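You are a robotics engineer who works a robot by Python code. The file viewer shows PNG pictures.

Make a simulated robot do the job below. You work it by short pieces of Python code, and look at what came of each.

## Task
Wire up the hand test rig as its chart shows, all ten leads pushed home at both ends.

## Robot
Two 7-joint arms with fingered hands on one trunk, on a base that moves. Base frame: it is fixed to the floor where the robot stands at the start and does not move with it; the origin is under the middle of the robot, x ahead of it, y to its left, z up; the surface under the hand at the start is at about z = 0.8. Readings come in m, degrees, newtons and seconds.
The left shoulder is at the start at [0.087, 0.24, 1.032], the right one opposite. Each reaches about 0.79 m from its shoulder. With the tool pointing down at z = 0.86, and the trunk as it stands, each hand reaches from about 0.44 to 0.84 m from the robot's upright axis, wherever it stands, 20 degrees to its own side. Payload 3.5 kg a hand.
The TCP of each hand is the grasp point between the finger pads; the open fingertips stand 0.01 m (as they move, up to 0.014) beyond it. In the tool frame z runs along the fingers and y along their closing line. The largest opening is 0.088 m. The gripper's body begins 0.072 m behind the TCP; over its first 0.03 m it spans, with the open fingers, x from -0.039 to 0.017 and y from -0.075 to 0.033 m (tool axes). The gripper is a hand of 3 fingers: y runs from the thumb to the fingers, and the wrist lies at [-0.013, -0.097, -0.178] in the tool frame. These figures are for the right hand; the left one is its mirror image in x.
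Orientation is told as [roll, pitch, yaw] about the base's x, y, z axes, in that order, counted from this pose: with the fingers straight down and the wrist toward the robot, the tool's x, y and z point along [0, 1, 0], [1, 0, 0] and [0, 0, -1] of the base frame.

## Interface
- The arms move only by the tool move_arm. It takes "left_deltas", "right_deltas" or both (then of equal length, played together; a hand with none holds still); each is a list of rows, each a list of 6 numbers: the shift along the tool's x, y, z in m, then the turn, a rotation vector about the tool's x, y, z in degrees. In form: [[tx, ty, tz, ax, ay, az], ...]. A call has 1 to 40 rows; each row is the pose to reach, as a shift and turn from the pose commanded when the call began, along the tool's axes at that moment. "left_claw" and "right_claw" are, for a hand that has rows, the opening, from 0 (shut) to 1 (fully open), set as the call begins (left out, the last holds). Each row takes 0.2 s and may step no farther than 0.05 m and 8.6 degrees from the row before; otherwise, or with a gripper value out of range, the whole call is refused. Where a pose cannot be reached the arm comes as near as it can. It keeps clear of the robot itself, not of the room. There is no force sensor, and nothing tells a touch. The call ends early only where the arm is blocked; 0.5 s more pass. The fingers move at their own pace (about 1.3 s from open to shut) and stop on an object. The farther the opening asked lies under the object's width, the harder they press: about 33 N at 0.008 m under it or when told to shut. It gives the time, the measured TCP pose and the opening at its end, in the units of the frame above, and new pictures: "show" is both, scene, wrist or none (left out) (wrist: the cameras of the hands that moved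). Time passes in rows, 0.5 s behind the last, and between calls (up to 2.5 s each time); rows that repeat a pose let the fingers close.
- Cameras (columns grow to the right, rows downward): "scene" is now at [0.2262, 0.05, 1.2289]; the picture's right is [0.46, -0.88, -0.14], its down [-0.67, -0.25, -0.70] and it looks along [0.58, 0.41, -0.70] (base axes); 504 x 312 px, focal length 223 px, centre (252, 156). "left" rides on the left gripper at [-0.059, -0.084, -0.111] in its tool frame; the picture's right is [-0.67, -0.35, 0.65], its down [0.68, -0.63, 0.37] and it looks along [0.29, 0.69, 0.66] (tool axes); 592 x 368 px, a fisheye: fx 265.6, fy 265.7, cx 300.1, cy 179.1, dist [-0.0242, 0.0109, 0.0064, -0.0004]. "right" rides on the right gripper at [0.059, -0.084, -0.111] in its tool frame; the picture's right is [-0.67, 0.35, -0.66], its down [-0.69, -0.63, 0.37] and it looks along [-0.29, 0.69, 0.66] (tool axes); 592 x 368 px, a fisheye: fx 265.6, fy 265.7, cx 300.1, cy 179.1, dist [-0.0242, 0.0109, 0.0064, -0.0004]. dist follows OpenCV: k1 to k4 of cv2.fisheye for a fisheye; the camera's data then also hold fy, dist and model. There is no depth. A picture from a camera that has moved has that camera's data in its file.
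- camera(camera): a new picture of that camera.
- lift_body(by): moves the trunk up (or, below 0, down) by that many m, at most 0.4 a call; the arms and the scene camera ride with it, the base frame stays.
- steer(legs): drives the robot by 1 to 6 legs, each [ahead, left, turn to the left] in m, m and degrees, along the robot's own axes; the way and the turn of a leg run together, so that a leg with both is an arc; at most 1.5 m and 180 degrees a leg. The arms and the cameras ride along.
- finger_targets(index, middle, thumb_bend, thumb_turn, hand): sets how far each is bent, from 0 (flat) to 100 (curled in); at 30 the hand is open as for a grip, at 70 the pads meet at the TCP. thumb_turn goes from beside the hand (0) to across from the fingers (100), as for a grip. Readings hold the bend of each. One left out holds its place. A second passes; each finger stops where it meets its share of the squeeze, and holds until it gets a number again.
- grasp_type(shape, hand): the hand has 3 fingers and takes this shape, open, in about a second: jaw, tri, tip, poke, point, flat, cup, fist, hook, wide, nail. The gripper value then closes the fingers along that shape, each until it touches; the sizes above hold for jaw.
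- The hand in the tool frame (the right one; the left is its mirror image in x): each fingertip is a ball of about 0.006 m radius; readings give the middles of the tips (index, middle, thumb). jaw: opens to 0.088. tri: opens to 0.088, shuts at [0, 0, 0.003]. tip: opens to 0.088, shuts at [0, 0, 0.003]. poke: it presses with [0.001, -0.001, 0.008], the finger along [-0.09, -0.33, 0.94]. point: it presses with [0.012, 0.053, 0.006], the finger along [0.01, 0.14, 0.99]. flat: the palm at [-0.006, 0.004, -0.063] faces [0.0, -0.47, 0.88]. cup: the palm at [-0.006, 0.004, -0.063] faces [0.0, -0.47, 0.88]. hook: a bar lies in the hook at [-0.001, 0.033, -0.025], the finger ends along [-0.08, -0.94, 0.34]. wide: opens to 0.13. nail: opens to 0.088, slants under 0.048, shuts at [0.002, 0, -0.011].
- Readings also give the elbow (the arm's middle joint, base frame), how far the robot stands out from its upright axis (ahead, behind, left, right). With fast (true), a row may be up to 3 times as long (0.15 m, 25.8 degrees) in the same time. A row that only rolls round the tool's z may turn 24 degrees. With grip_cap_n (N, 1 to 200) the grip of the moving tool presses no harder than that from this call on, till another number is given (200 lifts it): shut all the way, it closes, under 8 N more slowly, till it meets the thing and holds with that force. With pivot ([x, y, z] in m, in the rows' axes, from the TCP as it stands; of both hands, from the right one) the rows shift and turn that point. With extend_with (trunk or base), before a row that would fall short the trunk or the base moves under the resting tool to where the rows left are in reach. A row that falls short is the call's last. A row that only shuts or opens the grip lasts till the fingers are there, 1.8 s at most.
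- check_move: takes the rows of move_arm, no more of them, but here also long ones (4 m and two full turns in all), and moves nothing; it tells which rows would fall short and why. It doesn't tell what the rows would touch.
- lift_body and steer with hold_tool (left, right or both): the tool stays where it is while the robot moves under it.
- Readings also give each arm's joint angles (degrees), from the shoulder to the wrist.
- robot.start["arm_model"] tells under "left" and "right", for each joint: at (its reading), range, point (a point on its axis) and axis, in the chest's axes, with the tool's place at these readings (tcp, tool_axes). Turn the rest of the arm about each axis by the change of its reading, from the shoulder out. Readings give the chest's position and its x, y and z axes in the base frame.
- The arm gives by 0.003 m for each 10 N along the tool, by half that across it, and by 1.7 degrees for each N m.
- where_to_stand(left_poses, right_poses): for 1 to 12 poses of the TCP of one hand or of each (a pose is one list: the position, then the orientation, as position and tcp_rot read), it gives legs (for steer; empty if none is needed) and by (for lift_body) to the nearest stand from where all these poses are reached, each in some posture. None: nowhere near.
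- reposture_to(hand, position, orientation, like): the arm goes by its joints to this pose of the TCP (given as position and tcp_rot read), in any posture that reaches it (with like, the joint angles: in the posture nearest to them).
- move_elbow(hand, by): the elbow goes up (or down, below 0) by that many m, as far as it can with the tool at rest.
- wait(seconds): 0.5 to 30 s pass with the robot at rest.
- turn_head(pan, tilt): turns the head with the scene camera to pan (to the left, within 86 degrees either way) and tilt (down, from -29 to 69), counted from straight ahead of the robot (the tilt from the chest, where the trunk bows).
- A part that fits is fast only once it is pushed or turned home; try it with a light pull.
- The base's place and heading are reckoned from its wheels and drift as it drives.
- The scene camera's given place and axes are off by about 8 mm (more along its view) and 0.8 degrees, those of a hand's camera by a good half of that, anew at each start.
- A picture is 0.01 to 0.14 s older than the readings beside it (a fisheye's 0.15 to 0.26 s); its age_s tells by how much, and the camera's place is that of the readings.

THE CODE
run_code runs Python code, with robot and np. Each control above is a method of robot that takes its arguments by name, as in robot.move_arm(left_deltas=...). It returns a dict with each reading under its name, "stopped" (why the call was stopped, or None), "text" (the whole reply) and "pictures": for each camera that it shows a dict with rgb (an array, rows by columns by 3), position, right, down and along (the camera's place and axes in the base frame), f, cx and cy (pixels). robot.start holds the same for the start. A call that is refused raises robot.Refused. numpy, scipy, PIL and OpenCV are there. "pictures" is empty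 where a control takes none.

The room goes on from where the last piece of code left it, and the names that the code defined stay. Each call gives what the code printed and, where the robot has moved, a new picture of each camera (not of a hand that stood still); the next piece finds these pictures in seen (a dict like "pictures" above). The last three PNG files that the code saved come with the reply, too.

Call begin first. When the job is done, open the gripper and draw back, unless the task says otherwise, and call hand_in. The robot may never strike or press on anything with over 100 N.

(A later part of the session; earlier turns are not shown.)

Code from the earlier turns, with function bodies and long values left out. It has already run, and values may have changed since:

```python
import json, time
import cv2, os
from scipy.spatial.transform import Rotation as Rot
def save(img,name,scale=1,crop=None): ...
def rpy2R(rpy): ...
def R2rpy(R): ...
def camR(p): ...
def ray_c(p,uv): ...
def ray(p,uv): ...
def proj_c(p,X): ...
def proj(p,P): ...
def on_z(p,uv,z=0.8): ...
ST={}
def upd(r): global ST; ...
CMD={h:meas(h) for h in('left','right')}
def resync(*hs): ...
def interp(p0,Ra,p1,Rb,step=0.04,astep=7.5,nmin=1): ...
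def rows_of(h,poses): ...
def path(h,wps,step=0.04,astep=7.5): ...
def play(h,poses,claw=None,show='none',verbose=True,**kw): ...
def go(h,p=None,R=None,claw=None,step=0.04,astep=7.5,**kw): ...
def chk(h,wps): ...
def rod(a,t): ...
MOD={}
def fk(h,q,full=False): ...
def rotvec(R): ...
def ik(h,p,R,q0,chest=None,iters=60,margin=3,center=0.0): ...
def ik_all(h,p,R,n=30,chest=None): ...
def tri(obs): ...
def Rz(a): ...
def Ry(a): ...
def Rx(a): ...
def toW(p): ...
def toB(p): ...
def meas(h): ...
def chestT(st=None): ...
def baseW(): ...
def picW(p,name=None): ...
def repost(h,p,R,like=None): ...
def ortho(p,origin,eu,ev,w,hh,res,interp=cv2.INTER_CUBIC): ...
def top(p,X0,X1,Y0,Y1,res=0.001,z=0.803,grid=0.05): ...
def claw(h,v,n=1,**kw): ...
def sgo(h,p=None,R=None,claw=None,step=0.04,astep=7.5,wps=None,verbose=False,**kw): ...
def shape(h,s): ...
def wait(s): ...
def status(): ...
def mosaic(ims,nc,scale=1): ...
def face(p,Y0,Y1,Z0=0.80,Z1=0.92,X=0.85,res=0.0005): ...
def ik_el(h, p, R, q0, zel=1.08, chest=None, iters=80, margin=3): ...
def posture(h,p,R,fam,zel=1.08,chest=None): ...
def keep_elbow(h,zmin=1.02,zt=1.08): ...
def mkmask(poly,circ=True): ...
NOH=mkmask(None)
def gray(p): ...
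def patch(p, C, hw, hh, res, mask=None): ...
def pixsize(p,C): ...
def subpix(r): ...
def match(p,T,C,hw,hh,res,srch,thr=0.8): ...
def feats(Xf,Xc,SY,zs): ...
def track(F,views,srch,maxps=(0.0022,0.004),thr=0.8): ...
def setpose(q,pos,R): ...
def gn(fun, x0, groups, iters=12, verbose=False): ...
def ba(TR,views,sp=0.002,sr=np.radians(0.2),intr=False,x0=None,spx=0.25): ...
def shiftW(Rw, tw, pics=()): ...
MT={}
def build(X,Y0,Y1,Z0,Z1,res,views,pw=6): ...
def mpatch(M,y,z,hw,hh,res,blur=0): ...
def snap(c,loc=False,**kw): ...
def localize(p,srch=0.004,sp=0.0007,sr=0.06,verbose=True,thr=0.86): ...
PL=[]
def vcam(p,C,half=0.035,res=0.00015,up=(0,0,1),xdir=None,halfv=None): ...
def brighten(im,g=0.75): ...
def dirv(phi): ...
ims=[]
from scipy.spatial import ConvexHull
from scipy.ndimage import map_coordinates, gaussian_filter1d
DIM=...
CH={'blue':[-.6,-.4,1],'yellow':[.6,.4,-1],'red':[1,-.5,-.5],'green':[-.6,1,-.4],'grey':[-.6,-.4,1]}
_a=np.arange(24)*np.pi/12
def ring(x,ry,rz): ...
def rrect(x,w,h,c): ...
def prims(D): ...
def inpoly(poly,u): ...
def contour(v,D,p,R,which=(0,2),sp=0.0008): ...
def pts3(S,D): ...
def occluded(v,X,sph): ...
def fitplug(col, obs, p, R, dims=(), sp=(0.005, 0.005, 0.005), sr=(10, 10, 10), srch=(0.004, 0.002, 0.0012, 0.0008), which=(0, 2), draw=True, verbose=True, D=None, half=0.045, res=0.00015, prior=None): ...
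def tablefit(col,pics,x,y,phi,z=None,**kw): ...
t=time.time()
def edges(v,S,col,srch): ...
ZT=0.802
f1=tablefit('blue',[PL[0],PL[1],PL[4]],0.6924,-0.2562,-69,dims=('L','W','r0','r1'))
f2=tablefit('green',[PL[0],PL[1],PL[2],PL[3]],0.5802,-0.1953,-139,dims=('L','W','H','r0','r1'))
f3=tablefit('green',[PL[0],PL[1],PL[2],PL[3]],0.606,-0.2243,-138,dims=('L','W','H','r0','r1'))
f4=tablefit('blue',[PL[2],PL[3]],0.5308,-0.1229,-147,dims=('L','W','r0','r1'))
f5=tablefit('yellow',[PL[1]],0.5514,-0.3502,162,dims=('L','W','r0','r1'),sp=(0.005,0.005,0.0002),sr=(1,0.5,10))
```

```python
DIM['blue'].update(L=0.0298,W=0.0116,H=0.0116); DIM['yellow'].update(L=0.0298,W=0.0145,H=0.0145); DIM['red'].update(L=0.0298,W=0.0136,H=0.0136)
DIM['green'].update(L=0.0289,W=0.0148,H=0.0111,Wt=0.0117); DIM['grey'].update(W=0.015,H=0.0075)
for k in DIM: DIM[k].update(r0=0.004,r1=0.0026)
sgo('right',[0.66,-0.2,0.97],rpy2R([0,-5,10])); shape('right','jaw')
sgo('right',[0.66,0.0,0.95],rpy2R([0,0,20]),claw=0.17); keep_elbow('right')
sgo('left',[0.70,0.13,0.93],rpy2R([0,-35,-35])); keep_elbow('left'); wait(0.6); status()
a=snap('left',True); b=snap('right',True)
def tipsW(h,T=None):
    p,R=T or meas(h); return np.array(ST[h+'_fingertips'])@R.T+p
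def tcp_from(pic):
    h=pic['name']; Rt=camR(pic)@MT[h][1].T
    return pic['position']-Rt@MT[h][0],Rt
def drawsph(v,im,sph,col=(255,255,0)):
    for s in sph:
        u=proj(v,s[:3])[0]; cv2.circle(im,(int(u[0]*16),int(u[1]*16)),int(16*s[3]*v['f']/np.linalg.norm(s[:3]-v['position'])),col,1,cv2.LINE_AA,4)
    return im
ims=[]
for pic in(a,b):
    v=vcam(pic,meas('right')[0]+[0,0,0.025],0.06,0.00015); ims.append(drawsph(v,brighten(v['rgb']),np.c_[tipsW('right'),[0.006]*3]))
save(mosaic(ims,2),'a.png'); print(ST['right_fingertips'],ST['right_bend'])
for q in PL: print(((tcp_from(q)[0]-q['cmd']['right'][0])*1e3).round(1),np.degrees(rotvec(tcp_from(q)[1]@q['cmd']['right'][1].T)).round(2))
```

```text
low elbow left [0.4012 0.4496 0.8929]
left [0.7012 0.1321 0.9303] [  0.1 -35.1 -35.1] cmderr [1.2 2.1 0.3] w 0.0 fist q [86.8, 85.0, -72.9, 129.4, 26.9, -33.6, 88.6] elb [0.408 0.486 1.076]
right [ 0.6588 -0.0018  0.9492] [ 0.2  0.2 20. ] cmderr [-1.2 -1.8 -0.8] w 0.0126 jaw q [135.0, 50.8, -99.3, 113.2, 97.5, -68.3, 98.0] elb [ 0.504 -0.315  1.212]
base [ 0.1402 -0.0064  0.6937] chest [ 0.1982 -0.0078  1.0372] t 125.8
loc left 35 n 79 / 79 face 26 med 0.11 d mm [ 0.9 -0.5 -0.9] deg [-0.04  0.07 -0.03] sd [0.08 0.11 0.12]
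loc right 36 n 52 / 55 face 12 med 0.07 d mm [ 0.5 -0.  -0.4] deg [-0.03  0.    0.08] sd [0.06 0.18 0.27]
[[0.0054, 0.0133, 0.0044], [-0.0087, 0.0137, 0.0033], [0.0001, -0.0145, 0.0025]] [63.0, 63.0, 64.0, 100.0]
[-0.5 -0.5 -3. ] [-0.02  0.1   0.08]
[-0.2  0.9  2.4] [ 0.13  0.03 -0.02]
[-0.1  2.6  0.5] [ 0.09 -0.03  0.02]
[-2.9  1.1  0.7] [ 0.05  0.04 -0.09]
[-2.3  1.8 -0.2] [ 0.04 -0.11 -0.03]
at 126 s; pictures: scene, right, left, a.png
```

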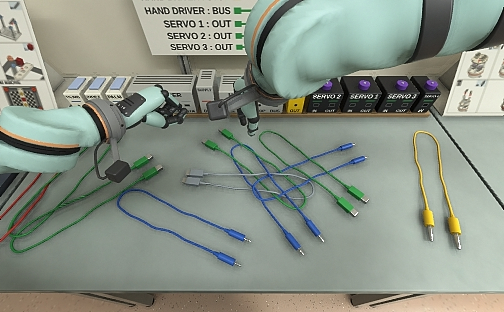

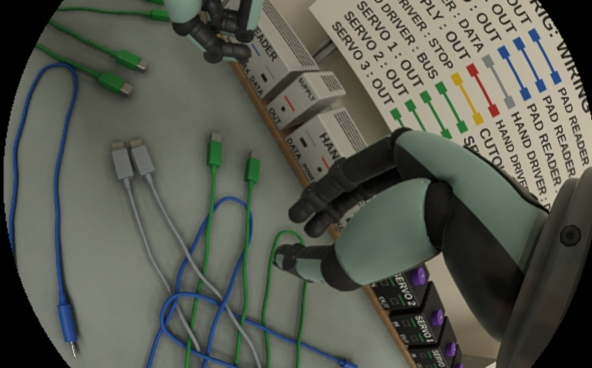

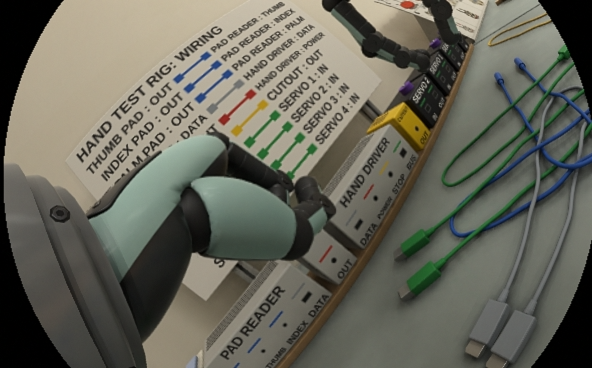

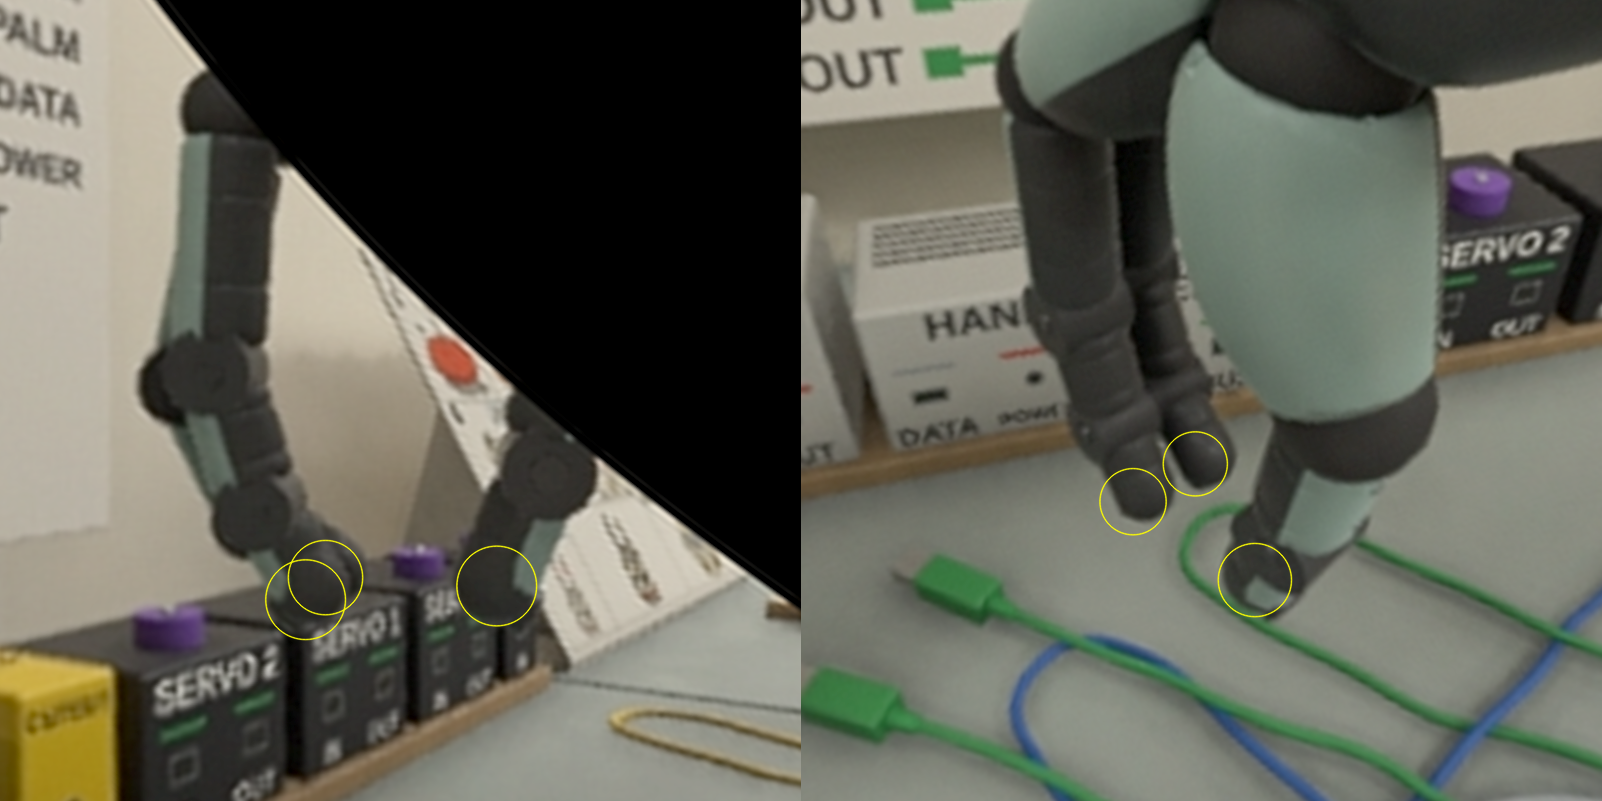

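```python
def predict(h,poses,q=None):
    q=np.array(ST[h+'_joint angles'] if q is None else q,float); out=[]
    for p,R in poses:
        q,e,el=ik(h,p,R,q,iters=12,margin=1); out.append((q.copy(),e,el))
    return out
def sgo(h,p=None,R=None,claw=None,step=0.04,astep=7.5,wps=None,verbose=False,zel=1.0,**kw):
    poses=path(h,wps or [(p,R)],step,astep); r=None; fixes=0
    while poses:
        pr=predict(h,poses[:40]); n=len(pr); z0=toW(ST[h+'_elbow'])[2]
        low=[i for i,a in enumerate(pr) if a[2][2]<zel or abs(a[2][2]-z0)>0.07]
        if low: n=max(low[0],2) if len(poses)>2 else len(poses)
        t=robot.check_move(**{h+'_deltas':rows_of(h,poses[:n])})['text']
        if not t.startswith('every row'):
            print('NOT REACHABLE',h,t.split('\n')[0]); raise RuntimeError('unreachable')
        r=play(h,poses[:n],claw=claw,verbose=verbose,**kw); claw=None; poses=poses[n:]
        if r['stopped']: raise RuntimeError('stopped')
        z=toW(ST[h+'_elbow'])[2]
        if z<zel+0.025 and (poses or z<zel-0.02):
            upd(robot.move_elbow(hand=h,by=float(1.08-z)))
            if z<0.95: print('low elbow',h,z)
    return r
sgo('left',[0.62,0.25,1.0],rpy2R([0,-15,-25]))
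sgo('right',[0.76,-0.12,0.885],rpy2R([0,-20,15]),claw=0.1)
def meas_v(h,verbose=False):
    q=snap(h,True,verbose=verbose); return tcp_from(q),q
def report(h,tag=''):
    (p,R),q=meas_v(h); print(tag,'cmd',((CMD[h][0]-ref)*1e3).round(2),'vis',((p-ref)*1e3).round(2),'read',((meas(h)[0]-ref)*1e3).round(1),'ang',np.degrees(rotvec(R@CMD[h][1].T)).round(2),'t',ST['time_s'])
ref=CMD['right'][0].copy()
report('right'); wait(1); report('right'); wait(2); report('right')
for d in [(0,.5,0),(0,.5,0),(0,1,0),(0,-.5,0),(0,-.5,0),(0,-1,0),(0,0,.5),(0,0,.5),(0,0,-.5),(0,0,-.5),(2,0,0),(5,0,0),(10,0,0),(-17,0,0)]:
    go('right',CMD['right'][0]+np.array(d)*1e-3,step=0.003,verbose=False); report('right',d)
```

```text
cmd [0. 0. 0.] vis [-1.77  0.08  1.4 ] read [-2.3  0.3  1.5] ang [-0.17  0.08  0.17] t 130.1
 cmd [0. 0. 0.] vis [-1.34 -0.36  1.13] read [-2.1  0.1  1.4] ang [-0.18  0.    0.16] t 131.1
 cmd [0. 0. 0.] vis [-1.37 -0.33  1.14] read [-2.1  0.1  1.4] ang [-0.18  0.    0.16] t 133.1
(0, 0.5, 0) cmd [0.  0.5 0. ] vis [-1.37 -0.3   1.13] read [-2.3  1.2  0.2] ang [-0.18 -0.    0.16] t 133.6
(0, 0.5, 0) cmd [0. 1. 0.] vis [-1.94  0.49 -2.22] read [-0.9  0.8  1.4] ang [-0.13  0.14  0.15] t 134.2
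(0, 1, 0) cmd [0. 2. 0.] vis [-0.65  2.13 -0.12] read [-0.9  1.4  1.6] ang [-0.19  0.07  0.17] t 134.8
(0, -0.5, 0) cmd [0.  1.5 0. ] vis [-1.71  2.05  1.04] read [-0.6  1.1  1.2] ang [-0.17 -0.02  0.17] t 135.1
(0, -0.5, 0) cmd [0. 1. 0.] vis [-1.41  2.15  0.62] read [-0.   1.5 -0.3] ang [-0.18  0.    0.18] t 135.5
(0, -1, 0) cmd [0. 0. 0.] vis [0.   1.19 0.21] read [ 1.  -0.  -1.9] ang [-0.19  0.01  0.18] t 136.2
(0, 0, 0.5) cmd [0.  0.  0.5] vis [-0.07  0.23  0.94] read [-1.5  0.6  1. ] ang [-0.18 -0.01  0.17] t 136.8
(0, 0, 0.5) cmd [0. 0. 1.] vis [-0.95  0.67  1.06] read [ 0.4 -0.5  1.8] ang [-0.19 -0.    0.17] t 137.2
(0, 0, -0.5) cmd [0.  0.  0.5] vis [0.16 0.2  1.58] read [ 0.1 -0.3  0.1] ang [-0.18 -0.01  0.17] t 137.7
(0, 0, -0.5) cmd [0. 0. 0.] vis [ 0.29 -0.3   1.  ] read [ 0.2 -0.6 -0.2] ang [-0.18  0.01  0.16] t 138.2
(2, 0, 0) cmd [2. 0. 0.] vis [0.41 0.17 0.4 ] read [ 0.9 -0.2 -0.1] ang [-0.18  0.01  0.17] t 138.7
(5, 0, 0) cmd [7. 0. 0.] vis [ 5.16 -0.02  0.2 ] read [ 7.2 -0.4  0.4] ang [-0.17  0.04  0.17] t 139.4
(10, 0, 0) cmd [17.  0.  0.] vis [15.17  0.48  1.04] read [16.4  2.   1. ] ang [-0.15  0.03  0.13] t 140.5
(-17, 0, 0) cmd [0. 0. 0.] vis [2.28 1.   0.88] read [0.7 0.4 2.3] ang [-0.18 -0.04  0.17] t 142.0
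at 142 s; pictures: scene, right, left
```

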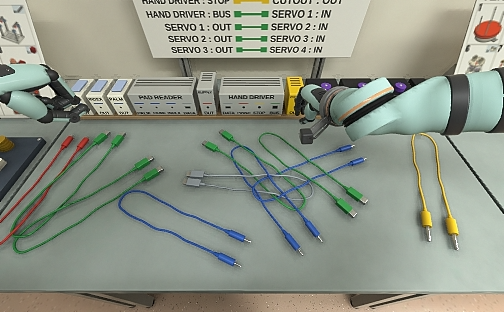

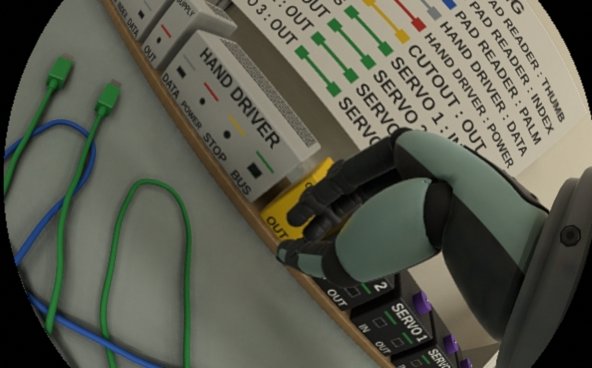

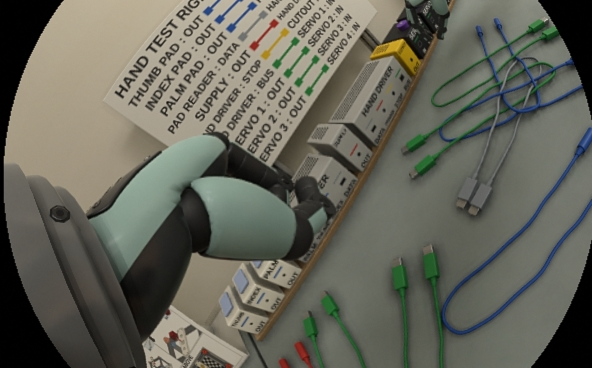

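```python
wait(1); report('right')
for d in [(0,0,0),(0,0,0),(0,.5,0),(0,.5,0),(0,1,0),(0,-.5,0),(0,-.5,0),(0,-1,0),(0,0,.5),(0,0,.5),(0,0,1),(0,0,-.5),(0,0,-.5),(0,0,-1),(2,0,0),(2,0,0),(5,0,0),(10,0,0),(-19,0,0)]:
    go('right',CMD['right'][0]+np.array(d)*1e-3,step=0.003,verbose=False); wait(1.2); report('right',d)
```

```text
cmd [0. 0. 0.] vis [0.97 1.   0.97] read [0.7 0.5 2.1] ang [-0.18 -0.    0.17] t 143.0
(0, 0, 0) cmd [0. 0. 0.] vis [0.97 0.98 0.99] read [0.7 0.5 2.1] ang [-0.18 -0.    0.17] t 144.5
(0, 0, 0) cmd [0. 0. 0.] vis [0.97 0.99 0.99] read [0.7 0.5 2.1] ang [-0.18  0.    0.17] t 146.0
(0, 0.5, 0) cmd [0.  0.5 0. ] vis [0.97 0.99 0.98] read [0.7 0.5 2.1] ang [-0.18 -0.    0.17] t 147.5
(0, 0.5, 0) cmd [0. 1. 0.] vis [1.17 2.07 0.87] read [0.4 2.  1. ] ang [-0.18 -0.    0.17] t 149.2
(0, 1, 0) cmd [0. 2. 0.] vis [0.35 3.13 0.73] read [0.1 4.2 0.8] ang [-0.18 -0.    0.18] t 151.1
(0, -0.5, 0) cmd [0.  1.5 0. ] vis [0.48 2.64 0.18] read [ 1.1  2.7 -0.5] ang [-0.18 -0.    0.18] t 152.7
(0, -0.5, 0) cmd [0. 1. 0.] vis [0.01 1.21 0.31] read [ 0.2  0.7 -0.2] ang [-0.18 -0.    0.17] t 154.5
(0, -1, 0) cmd [0. 0. 0.] vis [0.21 0.27 0.21] read [-0.7  0.7 -1.1] ang [-0.17 -0.    0.18] t 156.2
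(0, 0, 0.5) cmd [0.  0.  0.5] vis [ 1.34 -0.19  0.63] read [0.4 0.4 1. ] ang [-0.18 -0.    0.16] t 157.9
(0, 0, 0.5) cmd [0. 0. 1.] vis [0.41 0.29 2.1 ] read [1.1 0.  2.3] ang [-0.18  0.    0.17] t 159.6
(0, 0, 1) cmd [0. 0. 2.] vis [0.41 0.29 2.08] read [ 1.1 -0.1  2.3] ang [-0.18  0.    0.17] t 161.1
(0, 0, -0.5) cmd [0.  0.  1.5] vis [-0.48 -0.18  1.55] read [-0.9 -0.3  2.5] ang [-0.18  0.    0.16] t 162.8
(0, 0, -0.5) cmd [0. 0. 1.] vis [-0.35  0.27  0.99] read [-0.   0.1  1.4] ang [-0.18  0.    0.17] t 164.6
(0, 0, -1) cmd [0. 0. 0.] vis [-0.21  1.13  0.1 ] read [-0.3  0.4  0.3] ang [-0.18  0.    0.16] t 166.3
(2, 0, 0) cmd [2. 0. 0.] vis [2.65 1.26 0.01] read [ 2.6  1.3 -0.6] ang [-0.17  0.    0.18] t 168.1
(2, 0, 0) cmd [4. 0. 0.] vis [ 3.75  0.85 -0.54] read [ 3.4  1.3 -1.1] ang [-0.18  0.01  0.17] t 169.7
(5, 0, 0) cmd [9. 0. 0.] vis [8.54 0.82 0.46] read [7.9 0.7 0.3] ang [-0.18  0.    0.17] t 171.6
(10, 0, 0) cmd [19.  0.  0.] vis [18.03  0.23  0.2 ] read [17.8 -0.9  1.2] ang [-0.17  0.01  0.17] t 173.8
(-19, 0, 0) cmd [0. 0. 0.] vis [0.26 0.66 0.21] read [ 0.8 -0.3 -1.2] ang [-0.18  0.    0.18] t 176.7
at 177 s; pictures: scene
```

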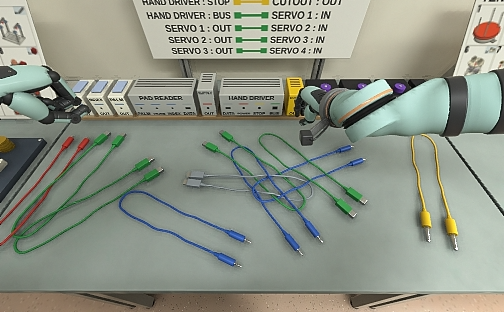

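```python
def reloc(hs=('left','right'),verbose=True):
    wait(0.8); D=[]
    for h in hs:
        q=snap(h); x=localize(q,srch=0.014,sp=0.01,sr=0.8,verbose=verbose)
        if x is not None and q['nloc']>=10: D.append((q['prior'][0],q['position'],x[5]))
    if not D: print('RELOC FAILED'); return
    a=np.mean([d[2] for d in D]); Rw=Rz(np.degrees(a)); tw=np.mean([d[1]-Rw@d[0] for d in D],0); tw[2]=0
    b0=baseW(); shiftW(Rw,tw); print('reloc: base',b0,'->',baseW())
def drive(X,Y,hd=0):
    b=baseW(); d=Rz(-b[2])@np.array([X-b[0],Y-b[1],0]); legs=[]
    if abs(hd-b[2])>0.5 and np.hypot(*d[:2])<0.003: legs=[[0,0,float(hd-b[2])]]
    else: legs=[[float(d[0]),float(d[1]),0.0]]+([[0,0,float(hd-b[2])]] if abs(hd-b[2])>0.8 else [])
    r=upd(robot.steer(legs=legs)); wait(0.5); resync()
    if r['stopped']: print('!! steer',r['stopped'],r['text'][:300])
def home(h,z=1.0):
    s=1 if h=='left' else -1; b=baseW()
    return np.array([b[0]+0.48,b[1]+0.22*s,z]),rpy2R([0,-15,-25*s])
sgo('right',wps=[([0.70,-0.14,0.97],None),home('right')]); shape('right','fist')
drive(0.155,-0.28,0); reloc(); status()
```

```text
loc left 74 n 37 / 37 face 1 med 0.07 d mm [-2.9 -3.2 -1.7] deg [-0.04 -0.34 -0.3 ] sd [0.16 0.56 0.71]
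loc right 75 n 19 / 19 face 3 med 0.03 d mm [-3.5 -5.3 -0.3] deg [ 0.04 -0.06 -0.07] sd [0.45 0.4  0.95]
reloc: base [ 0.154  -0.2737  0.4937] -> [ 0.1508 -0.2768  0.3112]
left [ 0.6348 -0.0218  1.002 ] [  0.2 -14.8 -25.3] cmderr [ 0. -0.  0.] w 0.0 fist q [111.1, 111.2, -78.6, 134.9, 100.1, -50.4, 47.0] elb [0.298 0.241 1.141]
right [ 0.634  -0.4964  0.9993] [  0.1 -15.1  24.7] cmderr [ 0. -0.  0.] w 0.0807 fist q [131.6, 106.7, -99.0, 138.4, 91.1, -52.8, 60.8] elb [ 0.327 -0.788  1.151]
base [ 0.1508 -0.2768  0.3112] chest [ 0.2102 -0.2767  1.0388] t 184.0
at 184 s; pictures: scene, right, left
```

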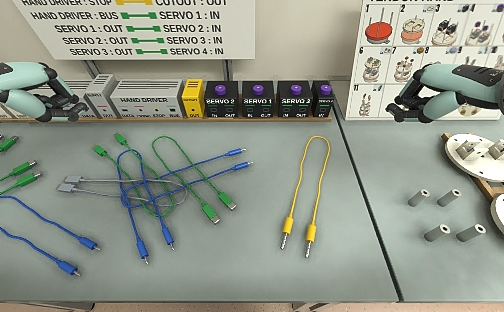

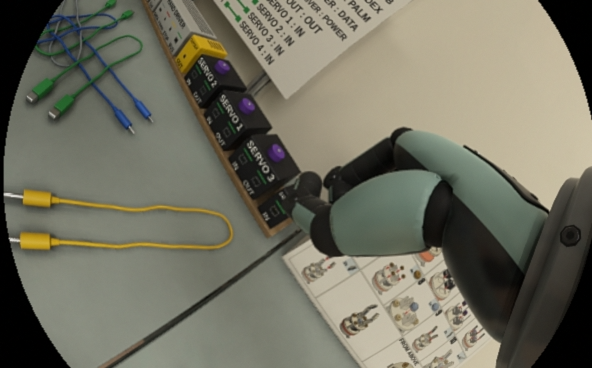

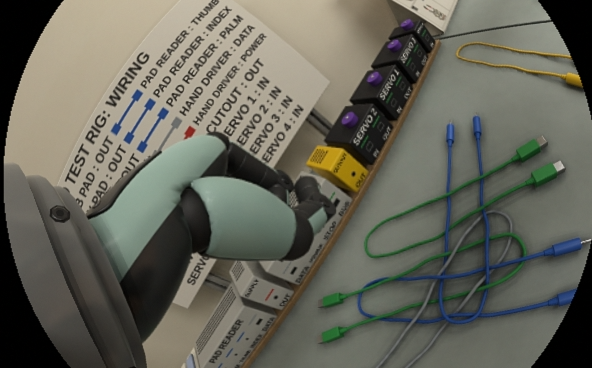

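```python
SG={'right':1,'left':-1}; OTH={'right':'left','left':'right'}
TILT=4
def toolR(h,phi,tilt=None,flip=False): return Rz(phi)@Ry(-(TILT if tilt is None else tilt))@rpy2R([0,0,90*SG[h]*(-1 if flip else 1)])
def turnposes(h,p0,phi0,p1,phi1,n=None,flip=False):
    n=n or max(2,int(np.ceil(abs(phi1-phi0)/7)),int(np.ceil(np.linalg.norm(np.array(p1)-p0)/0.02)))
    return [(np.array(p0)+(np.array(p1)-p0)*i/n,toolR(h,phi0+(phi1-phi0)*i/n,flip=flip)) for i in range(1,n+1)]
def feas(h,p0,phi0,poses,zels=(1.02,1.10,1.18),chest=None,flip=False):
    out=[]
    for fam in 'AB':
        for zel in zels:
            q=posture(h,p0,toolR(h,phi0,flip=flip),fam,zel,chest)
            if q is None: continue
            pr=predict(h,poses,q); e=max(a[1] for a in pr); Q=np.array([q]+[a[0] for a in pr]); lo,hi=MOD[h]['rng'].T
            mg=np.minimum(Q-lo,hi-Q).min(); out.append((fam,zel,q,e,mg,min(a[2][2] for a in pr)))
            print(h,fam,zel,q.round(0),'err %.4f margin %.0f minelb %.2f'%out[-1][3:],'end',Q[-1].round(0))
    return out
g=np.array([0.610,-0.2212,0.812])
for h in('left','right'):
    feas(h,g,-137,turnposes(h,g+[0,0,0.04],-137,[0.76,-0.413,0.85],0)+turnposes(h,[0.76,-0.413,0.85],0,[0.83,-0.413,0.844],0))
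for h in('left','right'):
  for y in(-0.467,-0.3,-0.18):
    print(y); feas(h,[0.83,y,0.844],0,[([0.83,y,0.844],toolR(h,0))],zels=(1.08,))
```

```text
left B 1.02 [  99.   29.  -77.   82. -139.  156.  -37.] err 0.0341 margin 1 minelb 0.95 end [ 108.   -5.    2.    6. -158.   83.   87.]
left B 1.1 [ 116.   29. -102.   82.  -98.  122.  -21.] err 0.0309 margin 9 minelb 1.03 end [108.   7. -77.  23. -76.  71.  98.]
left B 1.18 [ 138.   16. -136.   82.  -55.   97.  -29.] err 0.0374 margin 1 minelb 1.04 end [ 120.    3. -137.   23.   -4.   66.   87.]
right A 1.02 [ 104.   12.  -80.   90.  138. -160. -148.] err 0.1973 margin 1 minelb 1.01 end [ 120.   38. -138.   48. -151.  -70.  -79.]
right A 1.1 [ 119.   13.  -95.   90.  128. -126. -169.] err 0.1973 margin 1 minelb 1.01 end [ 120.   38. -138.   48. -151.  -70.  -79.]
right A 1.18 [ 142.    5. -120.   90.  135.  -88.  169.] err 0.0001 margin 3 minelb 1.05 end [102.  45. -86.  49. 158. -78. -54.]
right B 1.02 [ 110.   13.  -86.   90. -161.  142.  -91.] err 0.0921 margin 1 minelb 1.04 end [ 120.   38. -138.   48. -152.  -70.  -79.]
right B 1.1 [ 120.   13.  -97.   90. -138.  123.  -76.] err 0.0922 margin 1 minelb 1.11 end [ 120.   38. -138.   48. -152.  -70.  -79.]
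right B 1.18 [ 141.    6. -118.   90.  -99.   90.  -63.] err 0.0021 margin 1 minelb 1.11 end [ 119.   39. -134.   48. -156.  -70.  -77.]
-0.467
-0.3
left A 1.08 [ 118.   14. -144.   27. -140.  -73.  -66.] err 0.0001 margin 3 minelb 1.08 end [ 118.   14. -144.   27. -140.  -73.  -66.]
left B 1.08 [ 118.   13. -144.   27.   -1.   73.   74.] err 0.0002 margin 3 minelb 1.08 end [ 118.   13. -144.   27.   -1.   73.   74.]
-0.18
left A 1.08 [ 117.   35. -128.   45. -161.  -69.  -72.] err 0.0002 margin 3 minelb 1.11 end [ 117.   35. -128.   45. -161.  -69.  -72.]
left B 1.08 [ 110.   39. -105.   46.  -46.   72.   79.] err 0.0001 margin 42 minelb 1.08 end [ 110.   39. -105.   46.  -46.   72.   79.]
-0.467
right A 1.08 [ 115.   45. -128.   47. -161.  -75.  -77.] err 0.0001 margin 3 minelb 1.11 end [ 115.   45. -128.   47. -161.  -75.  -77.]
right B 1.08 [ 107.   49. -105.   47.  -47.   78.   70.] err 0.0001 margin 42 minelb 1.08 end [ 107.   49. -105.   47.  -47.   78.   70.]
-0.3
right A 1.08 [ 118.   26. -128.   41. -161.  -67.  -67.] err 0.0001 margin 3 minelb 1.10 end [ 118.   26. -128.   41. -161.  -67.  -67.]
right B 1.08 [ 113.   29. -110.   41.  -40.   68.   84.] err 0.0001 margin 37 minelb 1.08 end [ 113.   29. -110.   41.  -40.   68.   84.]
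-0.18
at 184 s; pictures: none, as the robot has not moved
```

```python
def chest_at(X,Y,hd=0):
    b=baseW(); c,C=chestT(); Rr=Rz(hd-b[2]); return Rr@(c-[b[0],b[1],0])+[X,Y,0],Rr@C
for by in(-0.18,-0.08,0.02):
    print(by); feas('right',g,-137,turnposes('right',g+[0,0,0.04],-137,[0.68,-0.28,0.85],0),chest=chest_at(0.155,by),zels=(1.08,1.14,1.2))
```

```text
-0.18
right A 1.08 [ 111.   31.  -92.  111.  126. -134. -162.] err 0.1993 margin 1 minelb 1.01 end [ 139.   53. -129.  107.  -82.    9. -171.]
right B 1.08 [ 111.   31.  -92.  111. -153.  134.  -81.] err 0.0723 margin 1 minelb 1.07 end [ 145.   32. -146.   97. -135.  -32. -101.]
right B 1.14 [ 124.   29. -105.  111. -132.  112.  -65.] err 0.0844 margin 1 minelb 1.15 end [ 145.   32. -146.   97. -135.  -32. -101.]
right B 1.2 [ 139.   22. -120.  110. -110.   87.  -54.] err 0.0001 margin 1 minelb 1.21 end [ 145.   32. -146.   97. -136.  -32. -100.]
-0.08
right A 1.08 [ 106.   50.  -92.  126.  118. -132. -167.] err 0.1993 margin 1 minelb 1.01 end [ 139.   53. -129.  107.  -82.    9. -171.]
right B 1.08 [ 106.   50.  -92.  126. -160.  133.  -84.] err 0.0784 margin 1 minelb 1.06 end [ 145.   32. -146.   97. -135.  -32. -101.]
right B 1.14 [ 120.   47. -108.  125. -141.  112.  -68.] err 0.0810 margin 1 minelb 1.13 end [ 145.   32. -145.   97. -136.  -32. -100.]
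right B 1.2 [ 135.   40. -124.  125. -125.   90.  -54.] err 0.1281 margin 1 minelb 1.18 end [ 147.   49. -140.  108.  -85.   -1. -171.]
0.02
right B 1.14 [ 118.   68. -113.  134. -150.  108.  -75.] err 0.0796 margin 1 minelb 1.12 end [ 145.   32. -146.   97. -136.  -32. -100.]
right B 1.2 [ 135.   59. -133.  133. -138.   88.  -60.] err 0.1045 margin 1 minelb 1.18 end [ 144.   46. -137.  109.  -88.   -2. -171.]
at 184 s; pictures: none, as the robot has not moved
```

```python
feas('left',g,-137,turnposes('left',g+[0,0,0.04],-137,[0.76,-0.413,0.85],0)+turnposes('left',[0.76,-0.413,0.85],0,[0.83,-0.413,0.844],0),chest=chest_at(0.16,-0.47))
drive(0.165,-0.47,0); reloc(); status()
```

```text
left A 1.1 [ 107.   62. -100.  105.  155. -128. -122.] err 0.0556 margin 1 minelb 0.98 end [107.  -2. -43.   8. 113. -80. -46.]
left A 1.18 [ 130.   53. -132.  104.  154.  -99. -147.] err 0.0541 margin 1 minelb 0.99 end [107.  -2. -43.   8. 113. -80. -46.]
left B 1.02 [  88.   61.  -73.  105. -151.  161.  -55.] err 0.0341 margin 1 minelb 0.95 end [ 108.   -5.    2.    6. -158.   83.   87.]
left B 1.1 [ 107.   62. -100.  105. -116.  128.  -33.] err 0.0349 margin 9 minelb 1.00 end [ 103.    5.  -54.   23. -105.   77.   98.]
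left B 1.18 [ 130.   53. -132.  104.  -87.   99.  -28.] err 0.0339 margin 9 minelb 1.04 end [ 115.    7. -106.   23.  -40.   66.   93.]
loc left 76 n 8 / 8 face 2 med 0.03 d mm [ 0.2 -2.  -1.5] deg [-0.08 -0.16  0.03] sd [0.2  1.23 1.91]
loc right too few 0
RELOC FAILED
left [ 0.6474 -0.2109  1.0042] [  0.2 -14.8 -25.2] cmderr [0.1 0.2 0. ] w 0.0 fist q [111.1, 111.2, -78.6, 134.9, 100.1, -50.4, 47.0] elb [0.312 0.052 1.142]
right [ 0.6478 -0.6849  0.9989] [  0.1 -15.1  24.7] cmderr [0. 0. 0.] w 0.0807 fist q [131.6, 106.7, -99.0, 138.4, 91.1, -52.8, 60.8] elb [ 0.342 -0.979  1.152]
base [ 0.1674 -0.4708  0.6112] chest [ 0.222  -0.4665  1.0396] t 187.4
at 187 s; pictures: scene, right, left
```

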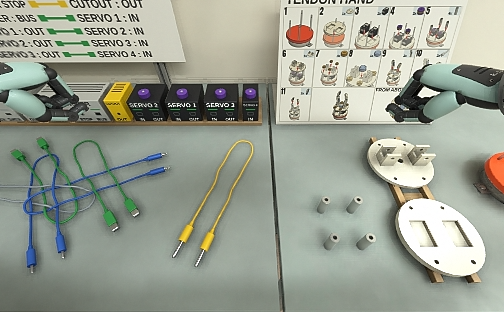

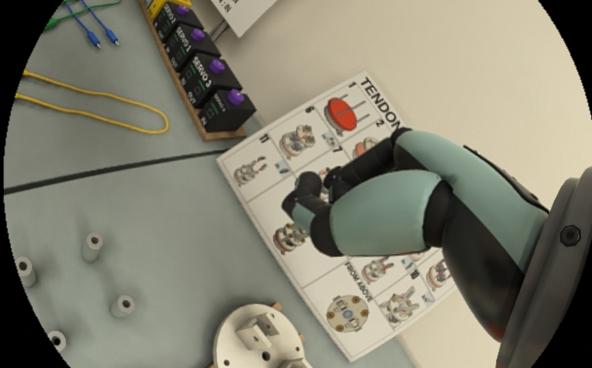

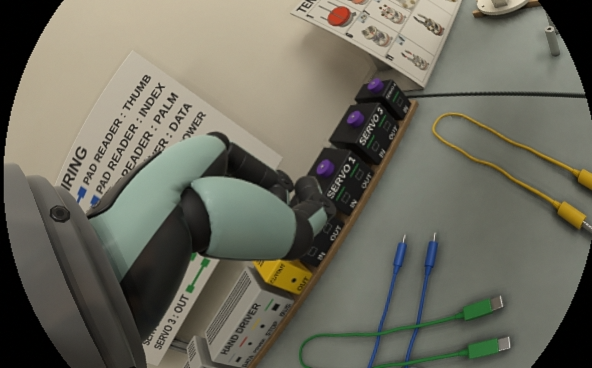

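```python
def predict(h,poses,q=None,chest=None):
    q=np.array(ST[h+'_joint angles'] if q is None else q,float); out=[]
    for p,R in poses:
        q,e,el=ik(h,p,R,q,chest,iters=12,margin=1); out.append((q.copy(),e,el))
    return out
def feas(h,p0,phi0,poses,zels=(1.02,1.10,1.18),chest=None,flip=False,fams='AB',show=True):
    out=[]
    for fam in fams:
        for zel in zels:
            q=posture(h,p0,toolR(h,phi0,flip=flip),fam,zel,chest)
            if q is None: continue
            pr=predict(h,poses,q,chest); e=max(a[1] for a in pr); Q=np.array([q]+[a[0] for a in pr]); lo,hi=MOD[h]['rng'].T
            mg=np.minimum(Q-lo,hi-Q).min(); out.append((fam,zel,q,e,mg,min(a[2][2] for a in pr)))
            if show and e<0.003: print(h,fam,zel,q.round(0),'err %.4f margin %.0f minelb %.2f'%out[-1][3:],'end',Q[-1].round(0))
    return out
sgo('left',[0.73,-0.14,0.92],rpy2R([0,-20,-15])); reloc(('left',)); reloc(('left',))
feas('left',g,-137,turnposes('left',g+[0,0,0.04],-137,[0.76,-0.413,0.85],0)+turnposes('left',[0.76,-0.413,0.85],0,[0.83,-0.413,0.844],0));
```

```text
loc left 78 n 56 / 56 face 26 med 0.08 d mm [ 1.2 -2.9 -0.9] deg [ 0.01 -0.15  0.07] sd [0.04 0.14 0.1 ]
reloc: base [ 0.1674 -0.4708  0.6112] -> [ 0.169  -0.4743  0.685 ]
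loc left 79 n 56 / 56 face 26 med 0.08 d mm [-0.  -0.  -0.9] deg [ 0.01 -0.15  0.  ] sd [0.04 0.14 0.1 ]
reloc: base [ 0.169  -0.4743  0.685 ] -> [ 0.169  -0.4743  0.6889]
left B 1.02 [  88.   61.  -73.  105. -151.  161.  -54.] err 0.0001 margin 1 minelb 0.88 end [  82.   15.   -7.   50. -161.  116.   77.]
left B 1.1 [ 107.   62.  -99.  105. -116.  127.  -33.] err 0.0001 margin 30 minelb 0.99 end [  92.   34.  -56.   51. -101.   86.   94.]
left B 1.18 [ 130.   53. -131.  105.  -87.   99.  -27.] err 0.0001 margin 16 minelb 1.10 end [ 116.   35. -118.   51.  -30.   63.   81.]
at 191 s; pictures: scene, left
```

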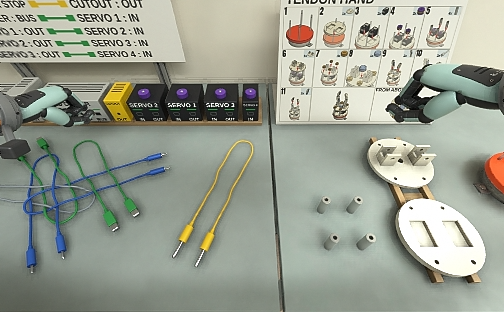

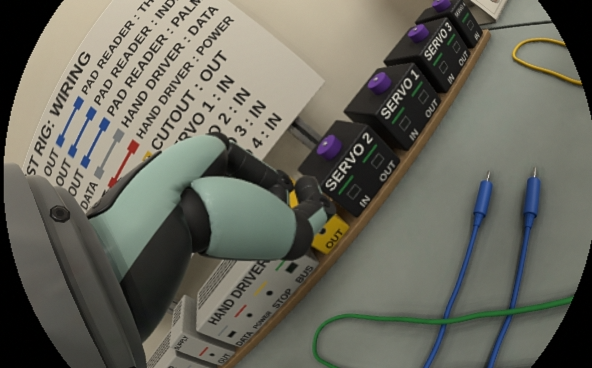

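```python
def inpose(h,p,phi,fam,zel=1.12,flip=False):
    R=toolR(h,phi,flip=flip); q=posture(h,p,R,fam,zel); assert q is not None,'no posture'
    repost(h,p,R,q)
sgo('left',[0.60,-0.20,1.0],rpy2R([0,-10,-15])); shape('left','jaw')
inpose('left',[0.59,-0.22,0.97],-137,'B',1.2)
def w2c(w): return float(np.clip((w+0.0018)/0.088,0,1))
sgo('left',g+[0,0,0.04],toolR('left',-137),claw=w2c(0.027))
sgo('right',[0.60,-0.44,0.92],rpy2R([0,-15,55])); wait(1); status()
a=snap('left',True); b=snap('right',True); print(ST['left_fingertips'])
```

```text
left [ 0.5898 -0.2196  0.9701] [  4.    0.2 132.8] [134.1, 70.0, -105.6, 109.7, -112.8, 147.8, -49.5] [ 0.4817 -0.0657  1.2016]
left [ 0.6134 -0.2208  0.8506] [  4.    0.2 132.8] cmderr [ 3.4  0.4 -1.4] w 0.0278 jaw q [114.1, 64.4, -100.9, 107.2, -114.0, 131.0, -35.3] elb [ 0.521 -0.067  1.129]
right [ 0.602  -0.4435  0.9195] [ -0.1 -15.2  55.3] cmderr [ 2.  -3.5 -0.5] w 0.0807 fist q [121.0, 60.3, -93.4, 135.1, 59.3, -47.5, 87.2] elb [ 0.534 -0.839  1.158]
base [ 0.169  -0.4743  0.6889] chest [ 0.2262 -0.4707  1.0389] t 203.0
loc left too few 0
loc right 81 n 27 / 27 face 4 med 0.03 d mm [ 0.3  0.8 -0.1] deg [ 0.02 -0.07 -0.05] sd [0.26 0.24 0.34]
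[[-0.0048, 0.0203, 0.0039], [0.0094, 0.0203, 0.0039], [-0.0001, -0.0212, 0.002]]
at 203 s; pictures: scene, right, left
```

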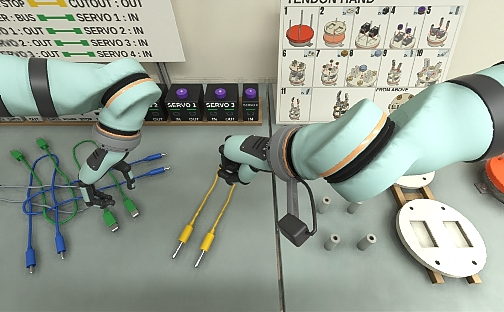

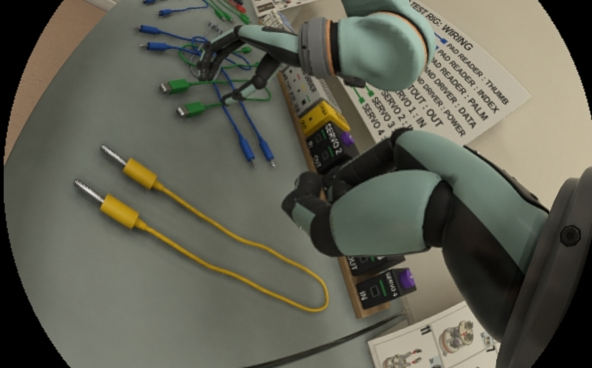

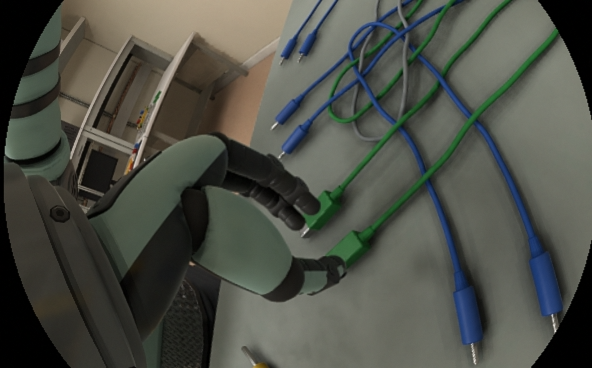

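```python
def fing_tool(h,tips=None):
    T=np.array(ST[h+'_fingertips'] if tips is None else tips); s=SG[h]; out=[]
    for i,dx in((0,0.007*s),(1,-0.005*s)):
        t=T[i]; k=np.clip((t[1]-0.013)/0.037,0,1)
        ch=[np.r_[t,0.0062],np.r_[t+[dx*0.2,0.0095-0.008*k,-0.0125-0.003*k],0.0072],np.r_[t+[dx*0.5,0.017-0.02*k,-0.034-0.004*k],0.008],np.r_[t[0]+dx,0.027,-0.072,0.009]]
        for a,b in zip(ch[:-1],ch[1:]):
            n=int(np.ceil(np.linalg.norm((b-a)[:3])/0.004)); out+=[a+(b-a)*j/n for j in range(n)]
    t=T[2]; k=np.clip((-t[1]-0.013)/0.037,0,1)
    ch=[np.r_[t,0.0064],np.r_[t+[0,-0.004+0.003*k,-0.005],0.007],np.r_[t+[-0.001*s,-0.013+0.012*k,-0.020-0.002*k],0.009],np.r_[-0.003*s,-0.028-0.012*k,-0.042,0.0135],np.r_[-0.005*s,-0.028,-0.07,0.015]]
    for a,b in zip(ch[:-1],ch[1:]):
        n=int(np.ceil(np.linalg.norm((b-a)[:3])/0.004)); out+=[a+(b-a)*j/n for j in range(n)]
    return np.array(out)
def fing_W(h,T=None,grow=0.0008,tips=None):
    p,R=T or meas(h); F=fing_tool(h,tips); return np.c_[F[:,:3]@R.T+p,F[:,3]+grow]
Tl=tcp_from(a); sph=fing_W('left',Tl)
f=fitplug('green',[(a,None,sph),(b,None,sph)],f3['p'],f3['R'],sp=(0.003,0.003,0.0005),sr=(2,2,3))
ims=[]
for pic in(a,b):
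    v=vcam(pic,Tl[0]+[0,0,0.005],0.06,0.0002); ims.append(drawsph(v,brighten(v['rgb']),fing_W('left',Tl,0)[::2]))
save(mosaic(f['ims']+ims,2),'a.png')
```

```text
fit green p [ 0.5941 -0.2348  0.8072] ypr [-136.8    0.7    0.2] sd mm [0.19 0.18 0.34] deg [1.42 0.94 0.58] inl [64, 6] of [90, 70] {}
at 203 s; pictures: a.png
```

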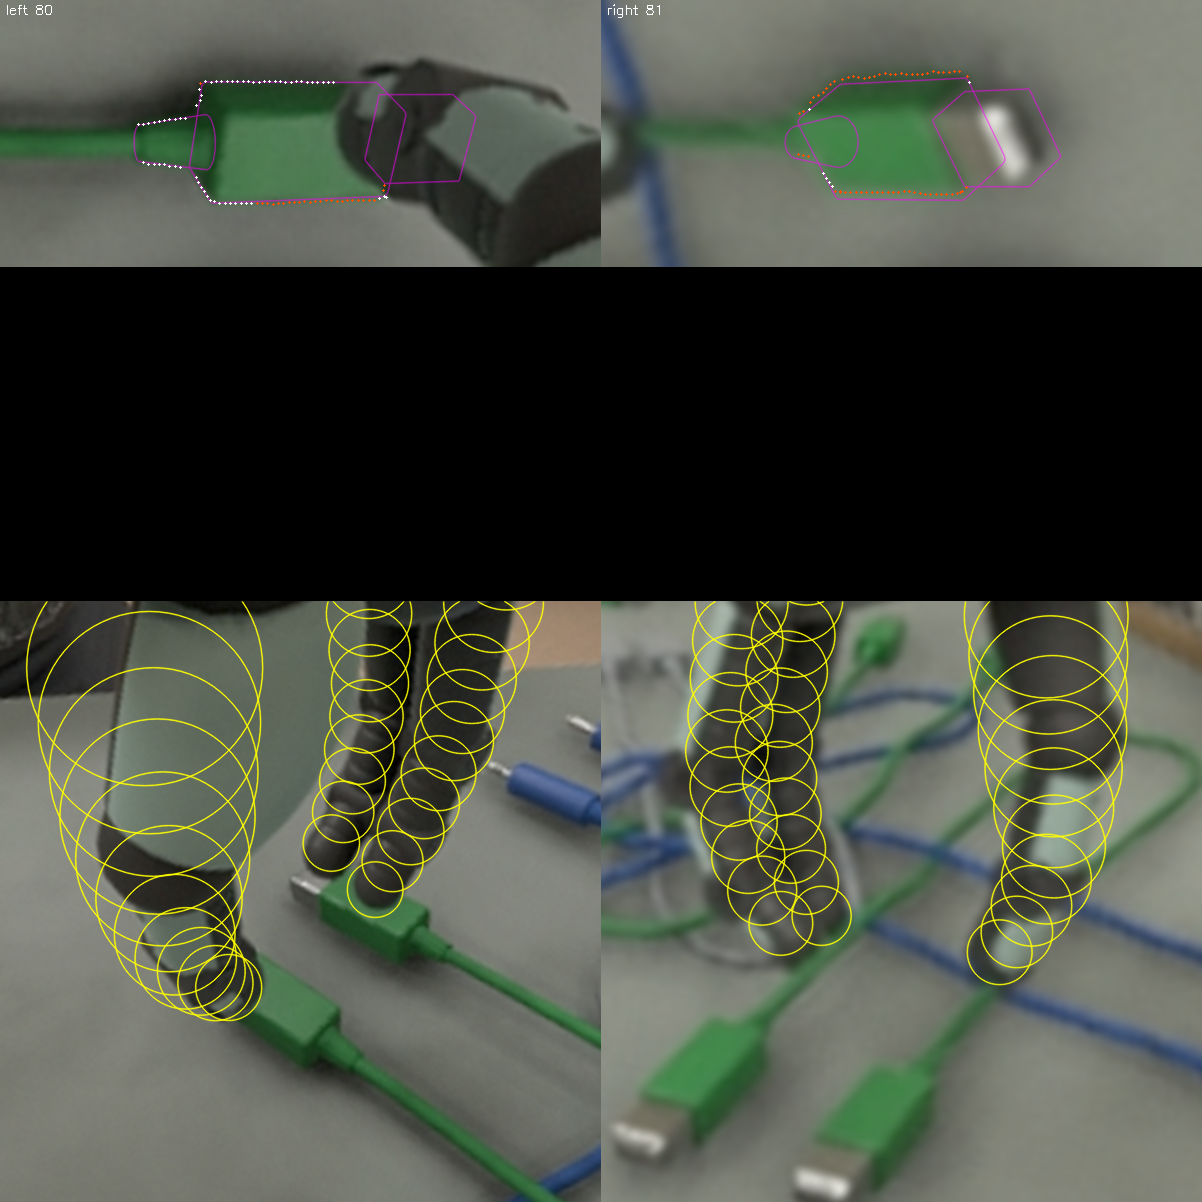

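```python
def heading(R): return np.degrees(np.arctan2(R[1,0],R[0,0]))
GB=0.019
phi=heading(f['R']); gp=f['p']-f['R'][:,0]*GB; gp[2]=ZT+0.011
go('left',gp+[0,0,0.015],toolR('left',phi),step=0.012); wait(0.5)
go('left',gp,None,step=0.005); wait(0.5)
a0=snap('left'); b0=snap('right')
claw('left',0,n=6,grip_cap_n=6); print(ST['left_fingertips'],ST['left_gripper_width'])
claw('left',0,n=4,grip_cap_n=200); print(ST['left_fingertips'],ST['left_gripper_width'])
a1=snap('left'); b1=snap('right')
go('left',gp+[0,0,0.025],None,step=0.005); wait(0.8); print(ST['left_fingertips'],ST['left_gripper_width'])
a2=snap('left'); b2=snap('right')
save(mosaic([brighten(vcam(q,q['tcp']['left'][0],0.04,0.00015)['rgb']) for q in(a0,a1,a2,b0,b1,b2)],3),'a.png')
```

```text
left at [ 0.6093 -0.222   0.8276] [4.1, 0.1, 150.0] err mm [ 1.3 -0.2 -0.4] 0.15 w 0.0278
left at [ 0.6092 -0.2234  0.8143] [4.1, 0.1, 150.0] err mm [ 1.3 -1.6  1.3] 0.15 w 0.0278
left at [ 0.6092 -0.2232  0.8148] [4.1, 0.1, 150.0] err mm [ 1.2 -1.4  1.8] 0.15 w 0.0099
[[-0.0051, 0.0086, 0.0041], [0.0091, 0.0082, 0.0038], [0.0001, -0.0144, 0.0018]] 0.0099
left at [ 0.6092 -0.2232  0.8148] [4.1, 0.1, 150.0] err mm [ 1.2 -1.4  1.8] 0.15 w 0.0056
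[[-0.0049, 0.0082, 0.0029], [0.0091, 0.0082, 0.0038], [0.0012, -0.0124, 0.0015]] 0.0056
left at [ 0.6087 -0.2207  0.8392] [4.1, 0.1, 150.0] err mm [0.7 1.2 1.2] 0.15 w 0.0053
[[-0.0053, 0.0065, 0.0039], [0.0102, 0.0078, 0.0035], [0.0002, -0.0098, 0.0012]] 0.0053
at 212 s; pictures: scene, left, a.png
```

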